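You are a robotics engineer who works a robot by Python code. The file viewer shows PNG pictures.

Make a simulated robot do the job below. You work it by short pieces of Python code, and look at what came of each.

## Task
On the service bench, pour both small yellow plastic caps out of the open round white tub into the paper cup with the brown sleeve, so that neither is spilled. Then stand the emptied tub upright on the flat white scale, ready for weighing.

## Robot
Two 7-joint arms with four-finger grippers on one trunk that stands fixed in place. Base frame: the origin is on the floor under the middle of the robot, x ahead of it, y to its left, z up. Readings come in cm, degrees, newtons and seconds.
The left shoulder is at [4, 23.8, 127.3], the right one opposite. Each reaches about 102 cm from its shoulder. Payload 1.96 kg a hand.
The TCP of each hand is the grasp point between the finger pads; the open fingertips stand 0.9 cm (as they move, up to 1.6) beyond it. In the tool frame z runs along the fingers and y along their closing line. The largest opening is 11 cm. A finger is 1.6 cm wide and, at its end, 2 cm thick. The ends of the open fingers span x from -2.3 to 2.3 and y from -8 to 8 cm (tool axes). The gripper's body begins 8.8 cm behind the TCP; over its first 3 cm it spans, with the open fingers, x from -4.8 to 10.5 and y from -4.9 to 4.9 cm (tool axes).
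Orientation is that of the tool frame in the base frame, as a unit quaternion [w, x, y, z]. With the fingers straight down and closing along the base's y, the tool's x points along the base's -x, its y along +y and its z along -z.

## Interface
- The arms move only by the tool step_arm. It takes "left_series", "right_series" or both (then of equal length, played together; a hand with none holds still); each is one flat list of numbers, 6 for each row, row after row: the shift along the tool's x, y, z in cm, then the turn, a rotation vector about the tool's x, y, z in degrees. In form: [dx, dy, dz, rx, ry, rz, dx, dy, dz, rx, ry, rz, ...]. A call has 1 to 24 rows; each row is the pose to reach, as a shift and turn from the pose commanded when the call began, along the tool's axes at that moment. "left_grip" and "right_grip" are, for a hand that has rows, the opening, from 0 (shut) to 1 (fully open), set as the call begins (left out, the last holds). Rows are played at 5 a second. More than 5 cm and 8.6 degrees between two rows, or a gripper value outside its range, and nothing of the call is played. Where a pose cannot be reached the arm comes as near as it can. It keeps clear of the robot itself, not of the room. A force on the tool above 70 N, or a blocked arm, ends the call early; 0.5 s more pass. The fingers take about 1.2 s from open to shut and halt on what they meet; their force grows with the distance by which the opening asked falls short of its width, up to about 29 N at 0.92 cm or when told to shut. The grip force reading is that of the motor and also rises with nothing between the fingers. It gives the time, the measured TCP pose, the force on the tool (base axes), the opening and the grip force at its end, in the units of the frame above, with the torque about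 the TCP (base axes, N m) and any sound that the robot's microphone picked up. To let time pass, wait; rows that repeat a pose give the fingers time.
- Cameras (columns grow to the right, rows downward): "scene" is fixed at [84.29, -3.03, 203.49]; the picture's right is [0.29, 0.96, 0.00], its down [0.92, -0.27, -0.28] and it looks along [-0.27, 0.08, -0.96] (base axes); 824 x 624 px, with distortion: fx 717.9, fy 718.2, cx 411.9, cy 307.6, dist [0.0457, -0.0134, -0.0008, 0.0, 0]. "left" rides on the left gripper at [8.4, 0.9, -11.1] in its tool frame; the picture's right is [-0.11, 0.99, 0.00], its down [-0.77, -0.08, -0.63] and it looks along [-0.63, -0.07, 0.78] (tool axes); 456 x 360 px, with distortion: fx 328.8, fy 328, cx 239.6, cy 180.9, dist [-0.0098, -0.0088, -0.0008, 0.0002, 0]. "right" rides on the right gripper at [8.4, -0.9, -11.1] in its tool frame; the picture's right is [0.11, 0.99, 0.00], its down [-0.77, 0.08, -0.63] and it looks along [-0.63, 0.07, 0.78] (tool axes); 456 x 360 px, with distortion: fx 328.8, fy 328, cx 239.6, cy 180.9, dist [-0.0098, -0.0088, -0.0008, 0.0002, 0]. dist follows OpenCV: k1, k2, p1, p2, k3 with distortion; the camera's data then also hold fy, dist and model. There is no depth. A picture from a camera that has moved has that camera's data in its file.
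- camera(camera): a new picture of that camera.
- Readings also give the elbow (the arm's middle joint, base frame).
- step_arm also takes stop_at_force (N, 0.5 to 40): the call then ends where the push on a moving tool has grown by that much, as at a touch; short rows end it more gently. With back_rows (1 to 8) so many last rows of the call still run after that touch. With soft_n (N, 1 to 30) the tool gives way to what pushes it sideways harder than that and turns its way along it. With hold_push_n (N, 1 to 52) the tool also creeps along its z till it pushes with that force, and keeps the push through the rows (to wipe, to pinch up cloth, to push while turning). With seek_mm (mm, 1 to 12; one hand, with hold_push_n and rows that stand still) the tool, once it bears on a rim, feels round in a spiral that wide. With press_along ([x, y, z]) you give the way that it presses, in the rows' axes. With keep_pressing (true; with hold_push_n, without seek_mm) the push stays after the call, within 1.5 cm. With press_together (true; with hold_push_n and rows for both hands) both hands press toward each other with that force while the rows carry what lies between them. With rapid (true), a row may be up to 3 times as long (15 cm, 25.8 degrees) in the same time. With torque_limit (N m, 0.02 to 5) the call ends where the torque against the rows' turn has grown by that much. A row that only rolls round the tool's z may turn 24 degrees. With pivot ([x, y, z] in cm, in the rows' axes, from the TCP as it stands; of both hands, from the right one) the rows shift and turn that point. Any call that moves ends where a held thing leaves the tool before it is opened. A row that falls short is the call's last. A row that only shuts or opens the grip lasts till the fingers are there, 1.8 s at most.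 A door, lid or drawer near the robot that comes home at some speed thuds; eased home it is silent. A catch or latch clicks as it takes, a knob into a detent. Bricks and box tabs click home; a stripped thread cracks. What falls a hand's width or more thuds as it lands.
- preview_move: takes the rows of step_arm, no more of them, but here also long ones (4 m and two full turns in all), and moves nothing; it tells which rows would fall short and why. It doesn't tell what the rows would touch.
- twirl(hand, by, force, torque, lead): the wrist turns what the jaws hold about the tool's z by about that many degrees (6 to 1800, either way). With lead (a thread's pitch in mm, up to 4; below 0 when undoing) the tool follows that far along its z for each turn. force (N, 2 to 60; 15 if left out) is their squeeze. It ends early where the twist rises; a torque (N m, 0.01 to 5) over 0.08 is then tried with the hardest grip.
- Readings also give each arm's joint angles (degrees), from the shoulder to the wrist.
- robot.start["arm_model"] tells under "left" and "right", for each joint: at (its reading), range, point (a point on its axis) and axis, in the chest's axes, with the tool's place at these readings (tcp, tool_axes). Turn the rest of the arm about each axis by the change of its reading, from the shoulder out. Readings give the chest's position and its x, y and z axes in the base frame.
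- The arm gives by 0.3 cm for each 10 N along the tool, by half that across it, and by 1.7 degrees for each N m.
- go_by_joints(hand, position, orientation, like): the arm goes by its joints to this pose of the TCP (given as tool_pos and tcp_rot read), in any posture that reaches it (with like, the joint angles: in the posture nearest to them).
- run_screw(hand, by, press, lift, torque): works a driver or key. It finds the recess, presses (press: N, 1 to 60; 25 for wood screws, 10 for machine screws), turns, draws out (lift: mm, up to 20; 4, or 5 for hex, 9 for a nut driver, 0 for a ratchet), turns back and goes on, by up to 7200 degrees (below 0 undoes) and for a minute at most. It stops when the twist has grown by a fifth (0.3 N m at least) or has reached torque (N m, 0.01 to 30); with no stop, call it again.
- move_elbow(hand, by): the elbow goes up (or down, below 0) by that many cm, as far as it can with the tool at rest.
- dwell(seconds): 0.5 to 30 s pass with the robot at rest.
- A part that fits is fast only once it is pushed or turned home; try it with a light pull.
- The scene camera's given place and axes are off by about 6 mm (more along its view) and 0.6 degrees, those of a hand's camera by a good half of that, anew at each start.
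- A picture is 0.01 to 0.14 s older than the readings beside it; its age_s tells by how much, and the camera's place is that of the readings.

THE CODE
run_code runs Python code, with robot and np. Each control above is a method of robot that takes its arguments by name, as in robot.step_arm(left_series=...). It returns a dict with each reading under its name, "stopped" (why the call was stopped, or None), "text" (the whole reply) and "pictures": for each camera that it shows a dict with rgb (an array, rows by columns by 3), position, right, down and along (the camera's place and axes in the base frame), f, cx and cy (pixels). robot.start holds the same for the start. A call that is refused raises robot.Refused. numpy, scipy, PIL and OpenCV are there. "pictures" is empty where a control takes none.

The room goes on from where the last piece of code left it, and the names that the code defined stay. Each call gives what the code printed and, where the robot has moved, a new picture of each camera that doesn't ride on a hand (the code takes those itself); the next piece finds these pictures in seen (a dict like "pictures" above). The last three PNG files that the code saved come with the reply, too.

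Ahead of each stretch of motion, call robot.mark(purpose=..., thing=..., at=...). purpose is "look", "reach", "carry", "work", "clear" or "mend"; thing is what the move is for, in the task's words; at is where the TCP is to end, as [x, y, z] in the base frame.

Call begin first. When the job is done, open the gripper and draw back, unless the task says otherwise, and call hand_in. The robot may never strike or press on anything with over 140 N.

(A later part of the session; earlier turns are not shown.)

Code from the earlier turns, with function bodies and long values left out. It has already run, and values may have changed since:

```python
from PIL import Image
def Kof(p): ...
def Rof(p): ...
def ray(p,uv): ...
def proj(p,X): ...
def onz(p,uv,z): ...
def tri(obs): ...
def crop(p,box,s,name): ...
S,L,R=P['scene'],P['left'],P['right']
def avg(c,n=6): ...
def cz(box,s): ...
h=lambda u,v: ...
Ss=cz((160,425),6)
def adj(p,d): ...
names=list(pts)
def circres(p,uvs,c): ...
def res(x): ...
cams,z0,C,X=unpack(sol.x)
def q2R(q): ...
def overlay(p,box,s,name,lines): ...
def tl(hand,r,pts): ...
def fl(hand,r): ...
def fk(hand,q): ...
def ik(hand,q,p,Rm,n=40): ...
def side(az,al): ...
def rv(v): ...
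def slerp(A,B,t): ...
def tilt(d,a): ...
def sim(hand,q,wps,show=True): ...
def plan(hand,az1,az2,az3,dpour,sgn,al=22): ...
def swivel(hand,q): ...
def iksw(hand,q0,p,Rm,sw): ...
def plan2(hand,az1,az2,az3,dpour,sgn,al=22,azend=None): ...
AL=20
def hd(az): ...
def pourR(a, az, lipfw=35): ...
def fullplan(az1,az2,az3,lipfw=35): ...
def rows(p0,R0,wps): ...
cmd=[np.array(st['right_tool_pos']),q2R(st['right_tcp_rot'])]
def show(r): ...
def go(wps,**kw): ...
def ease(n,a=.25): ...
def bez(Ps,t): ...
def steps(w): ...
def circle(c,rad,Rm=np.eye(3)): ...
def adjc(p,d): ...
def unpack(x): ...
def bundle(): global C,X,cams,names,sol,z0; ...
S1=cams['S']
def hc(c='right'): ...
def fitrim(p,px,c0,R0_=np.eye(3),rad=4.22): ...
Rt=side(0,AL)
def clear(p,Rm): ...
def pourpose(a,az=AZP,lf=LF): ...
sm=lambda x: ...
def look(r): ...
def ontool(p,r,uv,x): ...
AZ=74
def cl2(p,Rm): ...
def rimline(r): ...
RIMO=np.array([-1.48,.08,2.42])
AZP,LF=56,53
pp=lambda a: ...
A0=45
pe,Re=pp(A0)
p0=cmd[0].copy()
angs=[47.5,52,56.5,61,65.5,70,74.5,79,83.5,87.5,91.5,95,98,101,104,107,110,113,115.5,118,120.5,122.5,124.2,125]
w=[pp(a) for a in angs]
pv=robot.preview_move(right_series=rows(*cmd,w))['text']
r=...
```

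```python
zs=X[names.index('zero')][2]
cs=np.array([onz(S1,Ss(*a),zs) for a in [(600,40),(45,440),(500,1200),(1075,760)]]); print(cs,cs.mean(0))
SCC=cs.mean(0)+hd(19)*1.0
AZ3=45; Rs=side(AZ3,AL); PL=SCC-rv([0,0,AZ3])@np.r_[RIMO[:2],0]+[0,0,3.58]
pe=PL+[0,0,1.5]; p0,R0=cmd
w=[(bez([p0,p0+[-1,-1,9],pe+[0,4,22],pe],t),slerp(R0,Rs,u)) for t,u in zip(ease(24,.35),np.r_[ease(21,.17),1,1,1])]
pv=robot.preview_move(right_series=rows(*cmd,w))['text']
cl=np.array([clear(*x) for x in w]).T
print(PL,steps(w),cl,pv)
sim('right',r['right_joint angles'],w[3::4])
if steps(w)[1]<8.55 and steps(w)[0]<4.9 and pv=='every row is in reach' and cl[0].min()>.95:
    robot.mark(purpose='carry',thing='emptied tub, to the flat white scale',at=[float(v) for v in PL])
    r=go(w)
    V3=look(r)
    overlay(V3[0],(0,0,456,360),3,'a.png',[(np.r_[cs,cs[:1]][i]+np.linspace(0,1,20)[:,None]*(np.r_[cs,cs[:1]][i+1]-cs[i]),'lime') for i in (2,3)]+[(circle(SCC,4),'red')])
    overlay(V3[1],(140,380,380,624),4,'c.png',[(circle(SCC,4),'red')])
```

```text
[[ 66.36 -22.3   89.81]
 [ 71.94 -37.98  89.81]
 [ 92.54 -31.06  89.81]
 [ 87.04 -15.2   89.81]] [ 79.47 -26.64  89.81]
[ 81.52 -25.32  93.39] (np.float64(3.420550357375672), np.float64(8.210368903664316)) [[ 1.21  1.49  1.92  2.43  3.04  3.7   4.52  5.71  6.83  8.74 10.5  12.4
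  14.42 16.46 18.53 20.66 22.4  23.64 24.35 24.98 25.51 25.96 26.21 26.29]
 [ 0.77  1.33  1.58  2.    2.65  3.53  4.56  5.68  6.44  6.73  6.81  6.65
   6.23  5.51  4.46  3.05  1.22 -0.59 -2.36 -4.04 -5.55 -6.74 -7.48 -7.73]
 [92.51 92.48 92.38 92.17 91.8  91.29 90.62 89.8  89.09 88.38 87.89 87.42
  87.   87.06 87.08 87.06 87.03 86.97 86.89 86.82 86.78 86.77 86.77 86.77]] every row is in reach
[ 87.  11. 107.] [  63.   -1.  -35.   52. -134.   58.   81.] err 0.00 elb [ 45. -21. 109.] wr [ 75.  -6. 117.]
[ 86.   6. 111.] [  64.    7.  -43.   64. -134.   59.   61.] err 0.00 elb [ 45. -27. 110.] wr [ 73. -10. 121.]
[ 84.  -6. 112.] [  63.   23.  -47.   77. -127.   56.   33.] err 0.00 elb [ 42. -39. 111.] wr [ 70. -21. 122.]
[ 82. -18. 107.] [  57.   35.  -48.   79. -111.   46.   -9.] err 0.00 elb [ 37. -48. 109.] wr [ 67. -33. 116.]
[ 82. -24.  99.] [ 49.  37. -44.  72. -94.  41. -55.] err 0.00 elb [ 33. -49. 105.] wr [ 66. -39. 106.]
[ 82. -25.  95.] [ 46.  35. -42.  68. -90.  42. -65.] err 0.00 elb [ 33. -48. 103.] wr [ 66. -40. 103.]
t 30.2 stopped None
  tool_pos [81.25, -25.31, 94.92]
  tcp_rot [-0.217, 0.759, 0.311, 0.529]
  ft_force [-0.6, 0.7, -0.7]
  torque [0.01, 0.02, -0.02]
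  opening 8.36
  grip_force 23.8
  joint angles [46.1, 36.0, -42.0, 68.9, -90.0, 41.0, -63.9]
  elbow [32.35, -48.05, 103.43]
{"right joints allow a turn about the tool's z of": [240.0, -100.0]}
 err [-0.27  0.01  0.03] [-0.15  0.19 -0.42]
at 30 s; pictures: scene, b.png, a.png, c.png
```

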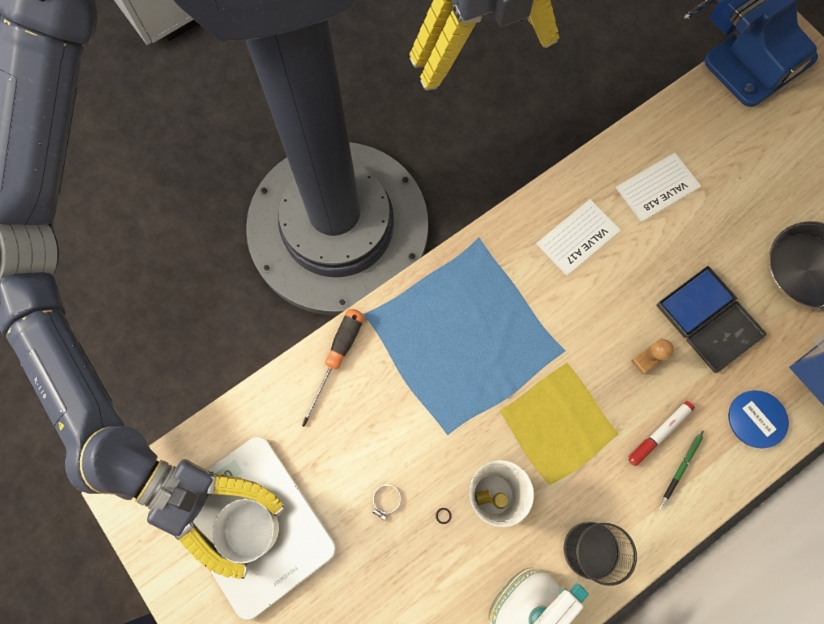

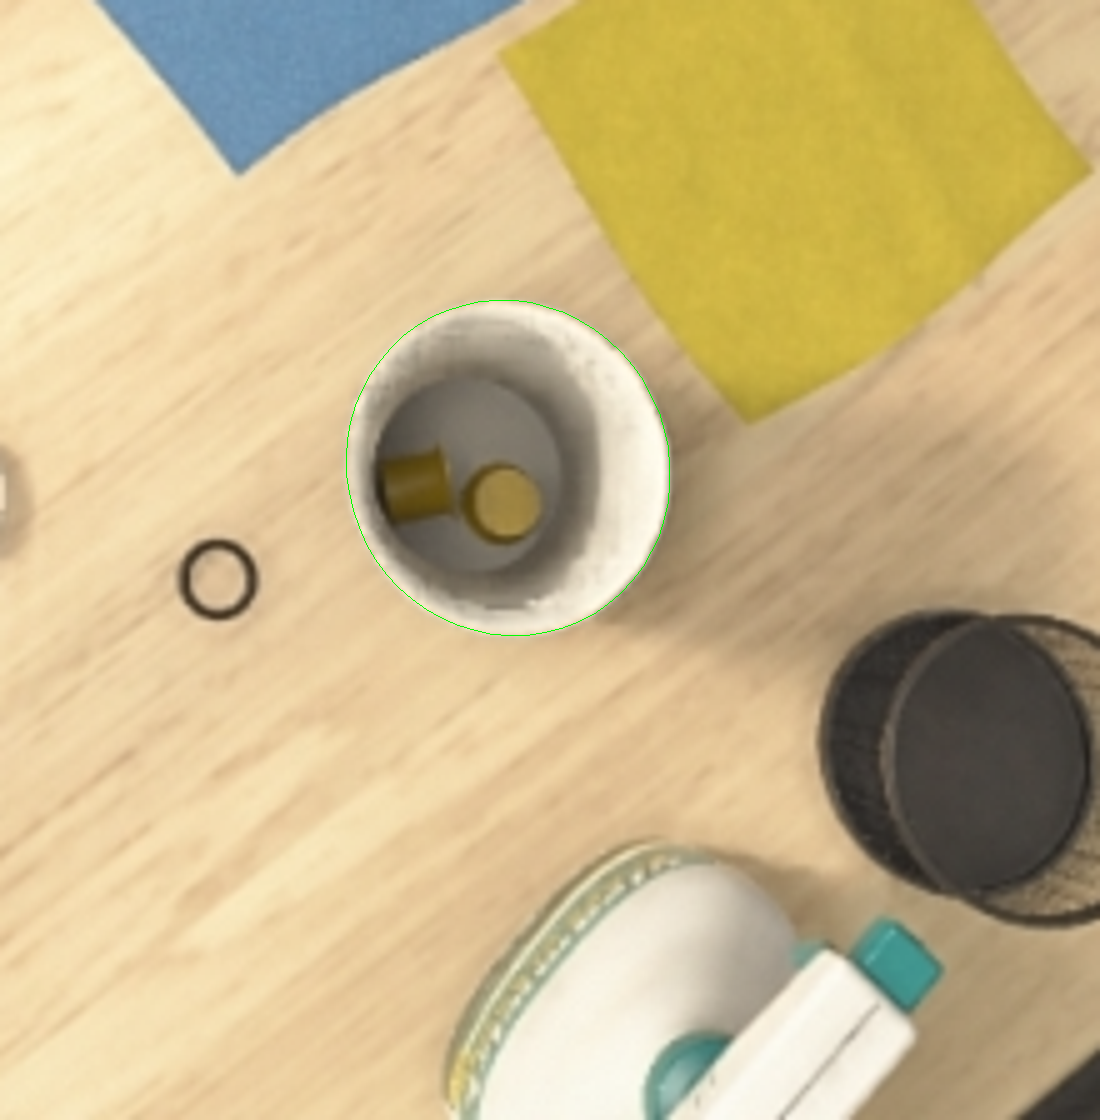

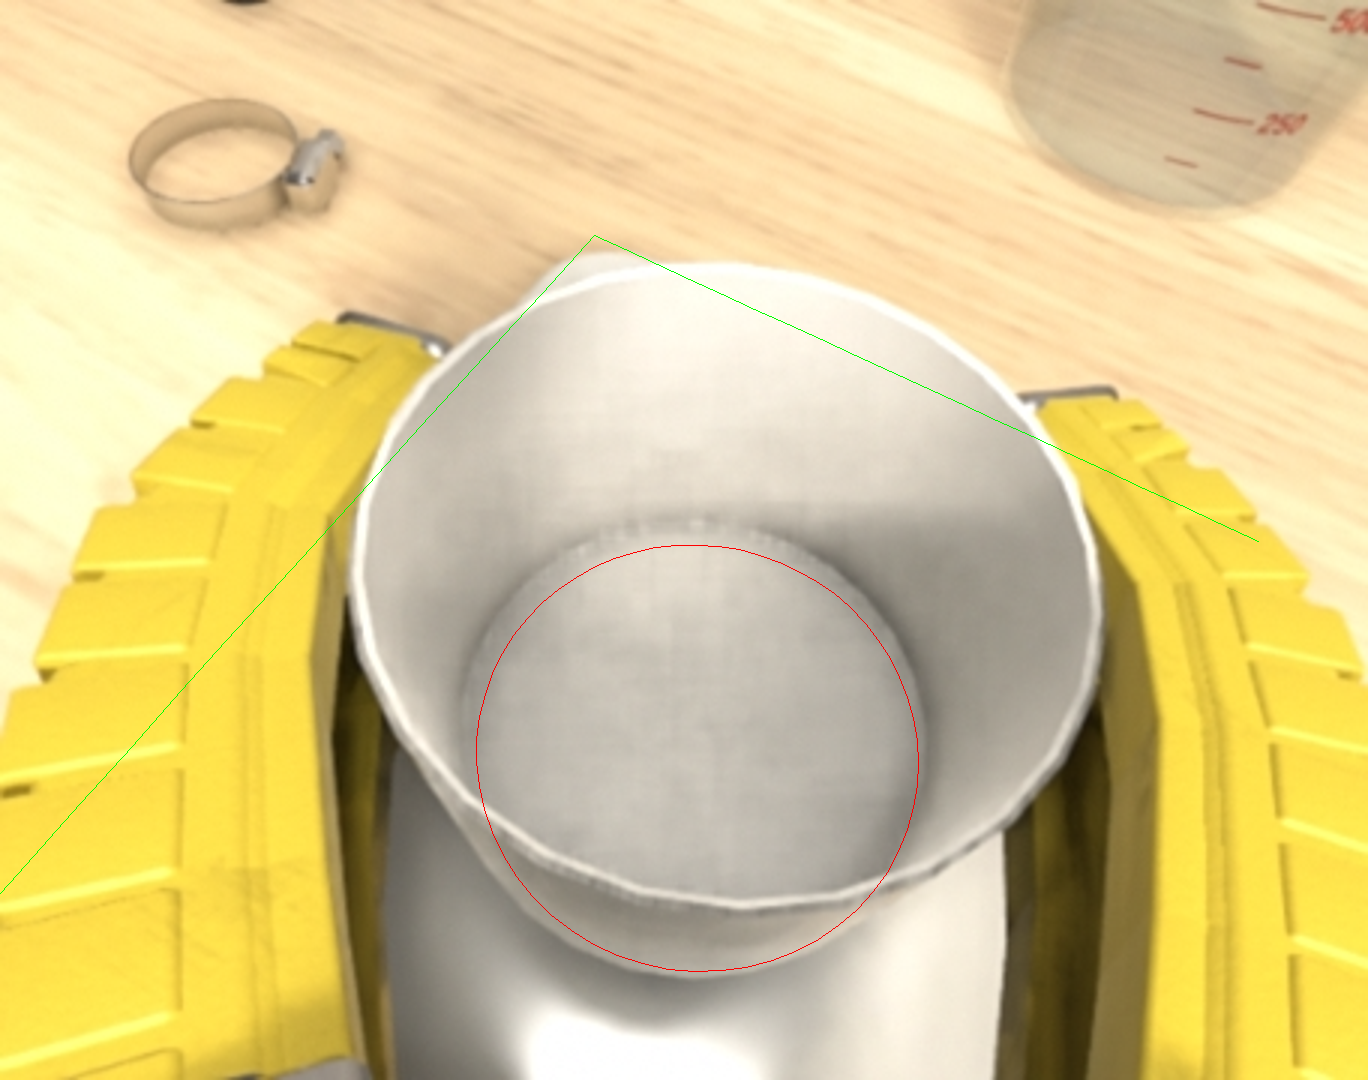

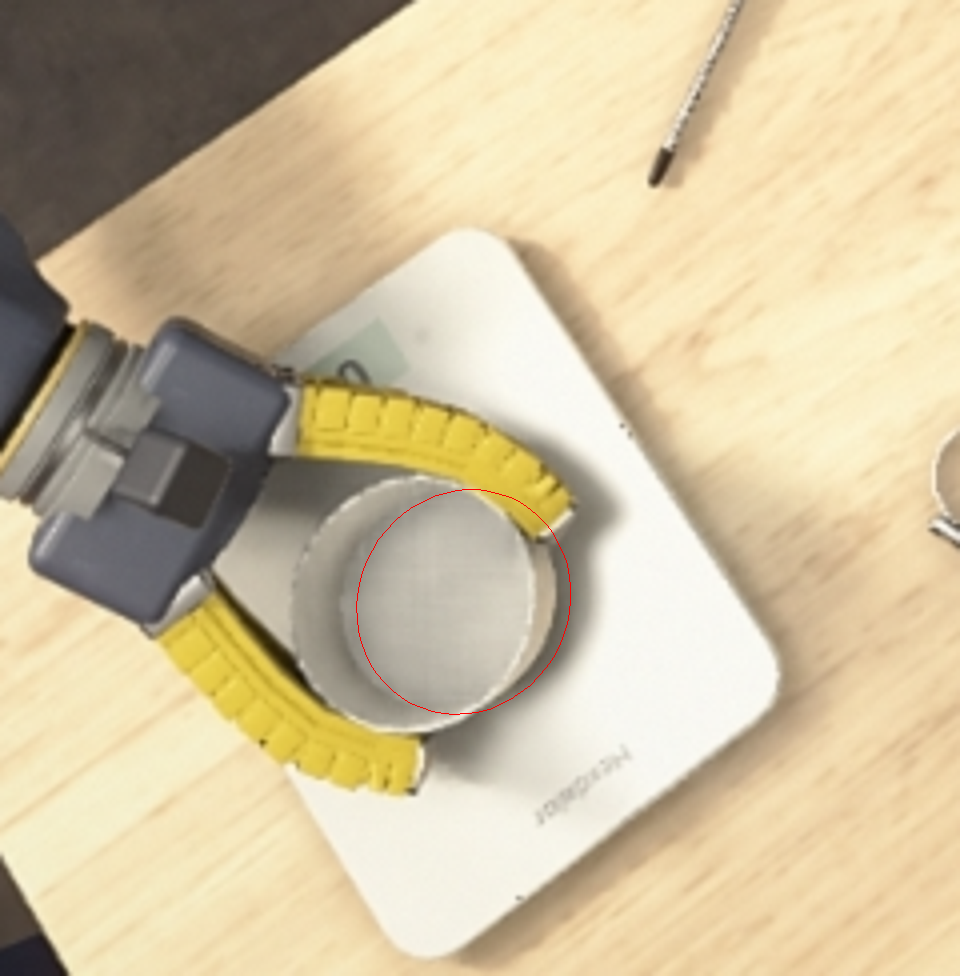

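```python
p0=cmd[0].copy()
dz=np.r_[.25,.6,.9,np.arange(1.1,2.15,.13)]
robot.mark(purpose='carry',thing='emptied tub, set on the flat white scale',at=[float(v) for v in PL])
r=go([(p0-[0,0,d],Rs) for d in dz],stop_at_force=3)
crop(hc(),(0,0,456,360),2,'a.png')
```

```text
t 32.8 stopped stopped in row 10 (right hand): the force on the tool changed by as much as was asked; the commanded pose now lies on the row's line, as far along as the tool got
  tool_pos [81.41, -25.54, 93.36]
  tcp_rot [-0.218, 0.758, 0.312, 0.53]
  ft_force [0.3, -0.3, 0.6]
  torque [0.02, 0.0, -0.02]
  opening 8.36
  grip_force 23.6
  joint angles [45.3, 35.0, -41.3, 66.8, -88.5, 41.2, -67.2]
  elbow [32.58, -47.31, 102.89]
{"right joints allow a turn about the tool's z of": [240.0, -100.0], 'stopped in row 10 (right hand)': "the force on the tool changed by as much as was asked; the commanded pose now lies on the row's line, as far along as the tool got"}
 err [-0.11 -0.22  0.61] [-0.07  0.05 -0.26]
at 33 s; pictures: scene, a.png
```

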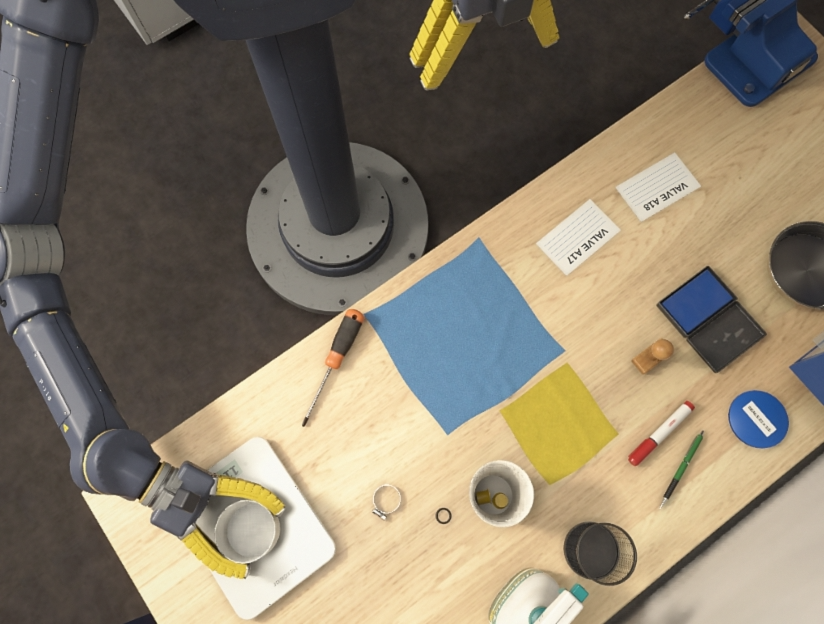

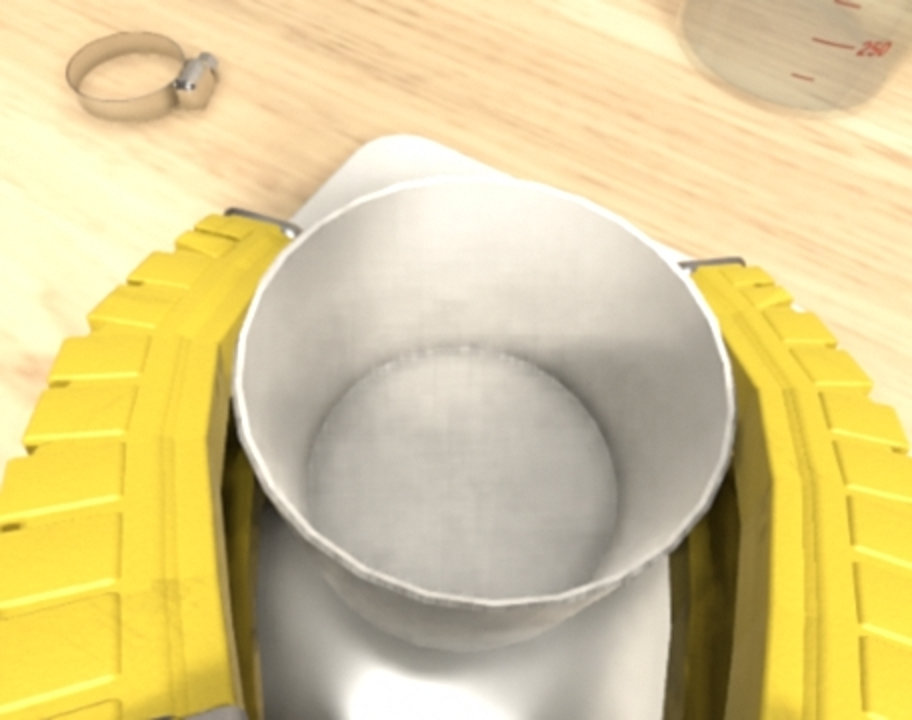

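```python
p0,R0=cmd[0].copy(),cmd[1].copy()
pe=p0-hd(AZ3)*15+[0,0,14]
w=[(bez([p0,p0-hd(AZ3)*8+[0,0,3.5],pe],t),R0) for t in ease(10,.35)]
pv=robot.preview_move(right_series=rows(*cmd,w))['text']; print(steps(w),pv)
robot.mark(purpose='clear',thing='emptied tub on the flat white scale',at=[float(v) for v in pe])
r=go([(p0,R0)],right_grip=1.0)
if r['right_opening']>10.5 and pv=='every row is in reach':
    r=go(w)
Sf=hc('scene')
crop(hc(),(0,0,456,360),2,'a.png');crop(Sf,(140,400,560,624),3,'b.png')
Image.fromarray(np.clip(np.abs(Sf['rgb'].astype(int)-S['rgb'])*3,0,255).astype(np.uint8)).save('c.png')
```

```text
(np.float64(3.3407200316725585), np.float64(0.0)) every row is in reach
t 33.8 stopped None
  tool_pos [81.41, -25.53, 93.35]
  tcp_rot [-0.218, 0.758, 0.313, 0.529]
  ft_force [-0.2, 0.3, -1.2]
  torque [0.04, 0.01, -0.01]
  opening 11.01
  grip_force 0.1
  joint angles [45.3, 35.0, -41.3, 66.8, -88.5, 41.2, -67.2]
  elbow [32.58, -47.31, 102.89]
{"right joints allow a turn about the tool's z of": [240.0, -100.0]}
 err [ 0.    0.01 -0.01] [-0.1   0.06  0.11]
t 36.0 stopped None
  tool_pos [71.0, -36.04, 107.23]
  tcp_rot [-0.218, 0.758, 0.313, 0.529]
  ft_force [-0.5, -0.3, 0.6]
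  torque [0.01, 0.0, -0.03]
  opening 11.01
  grip_force 0.0
  joint angles [42.0, 58.0, -36.7, 92.1, -86.9, 44.6, -51.7]
  elbow [22.88, -60.22, 110.4]
{"right joints allow a turn about the tool's z of": [310.0, -120.0]}
 err [ 0.2   0.11 -0.13] [-0.1   0.06  0.11]
at 36 s; pictures: scene, a.png, b.png, c.png
```

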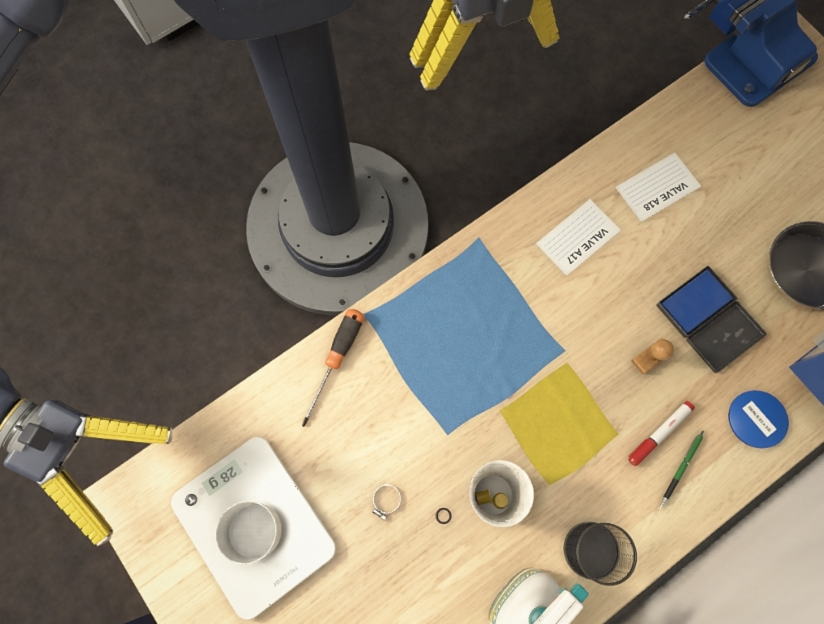

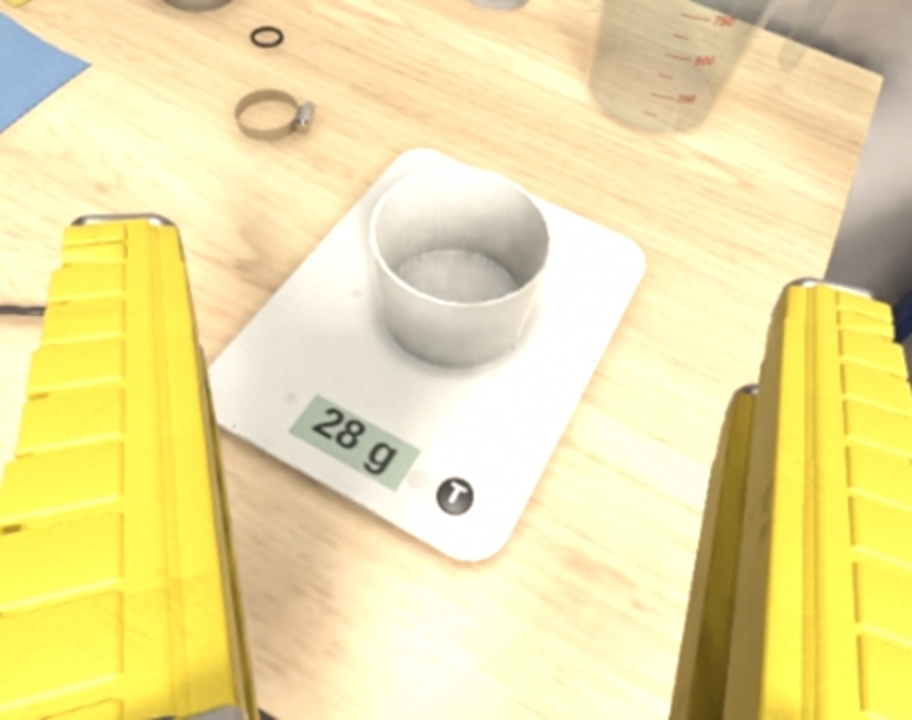

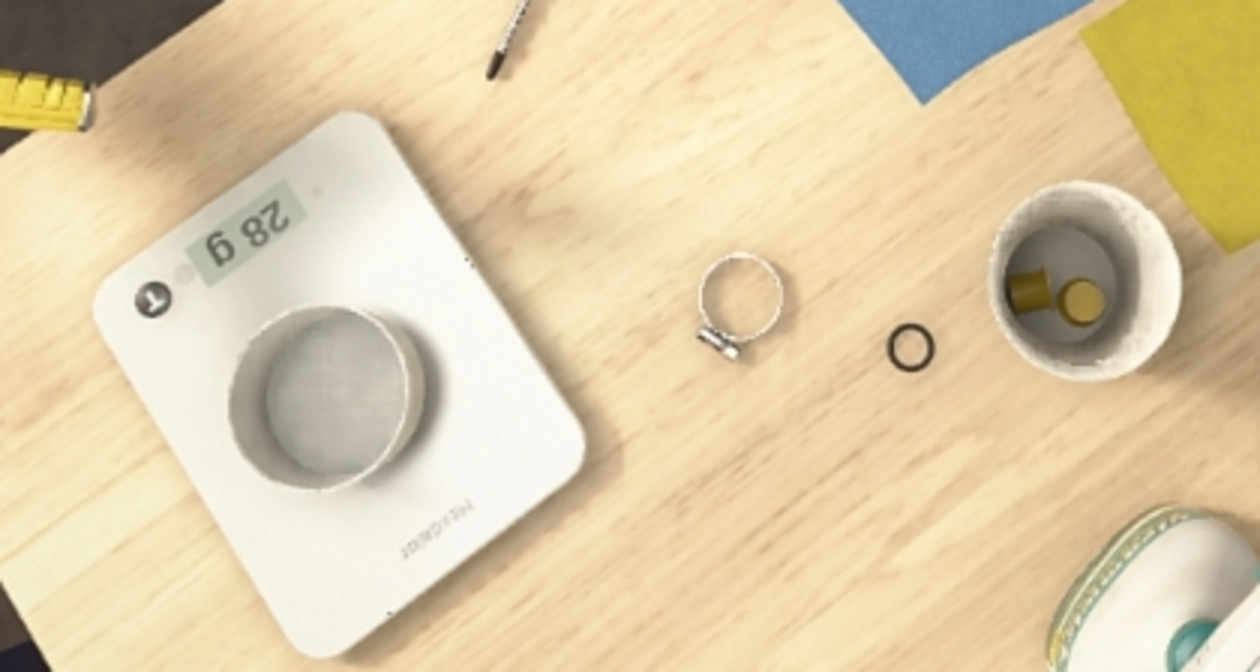

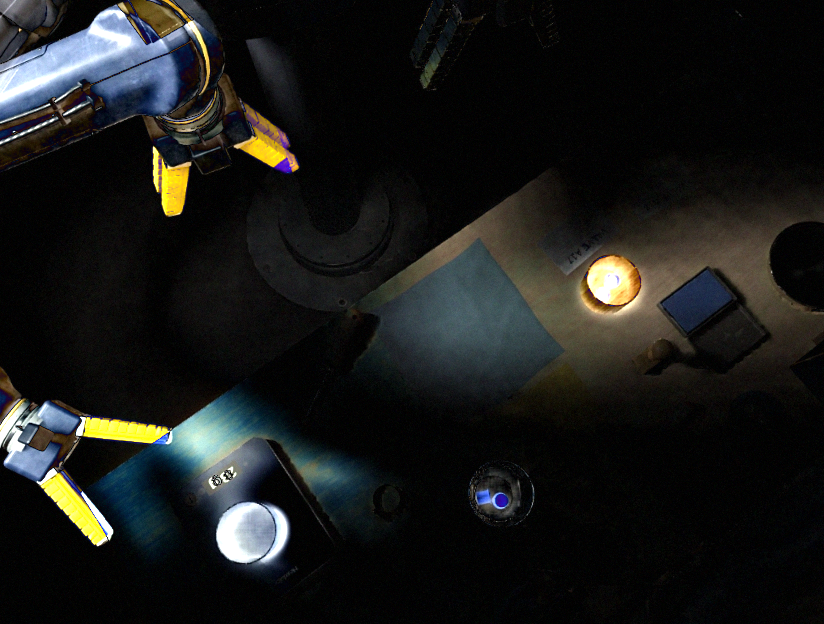

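Request:
hand_in()

```text
Handed in.
```

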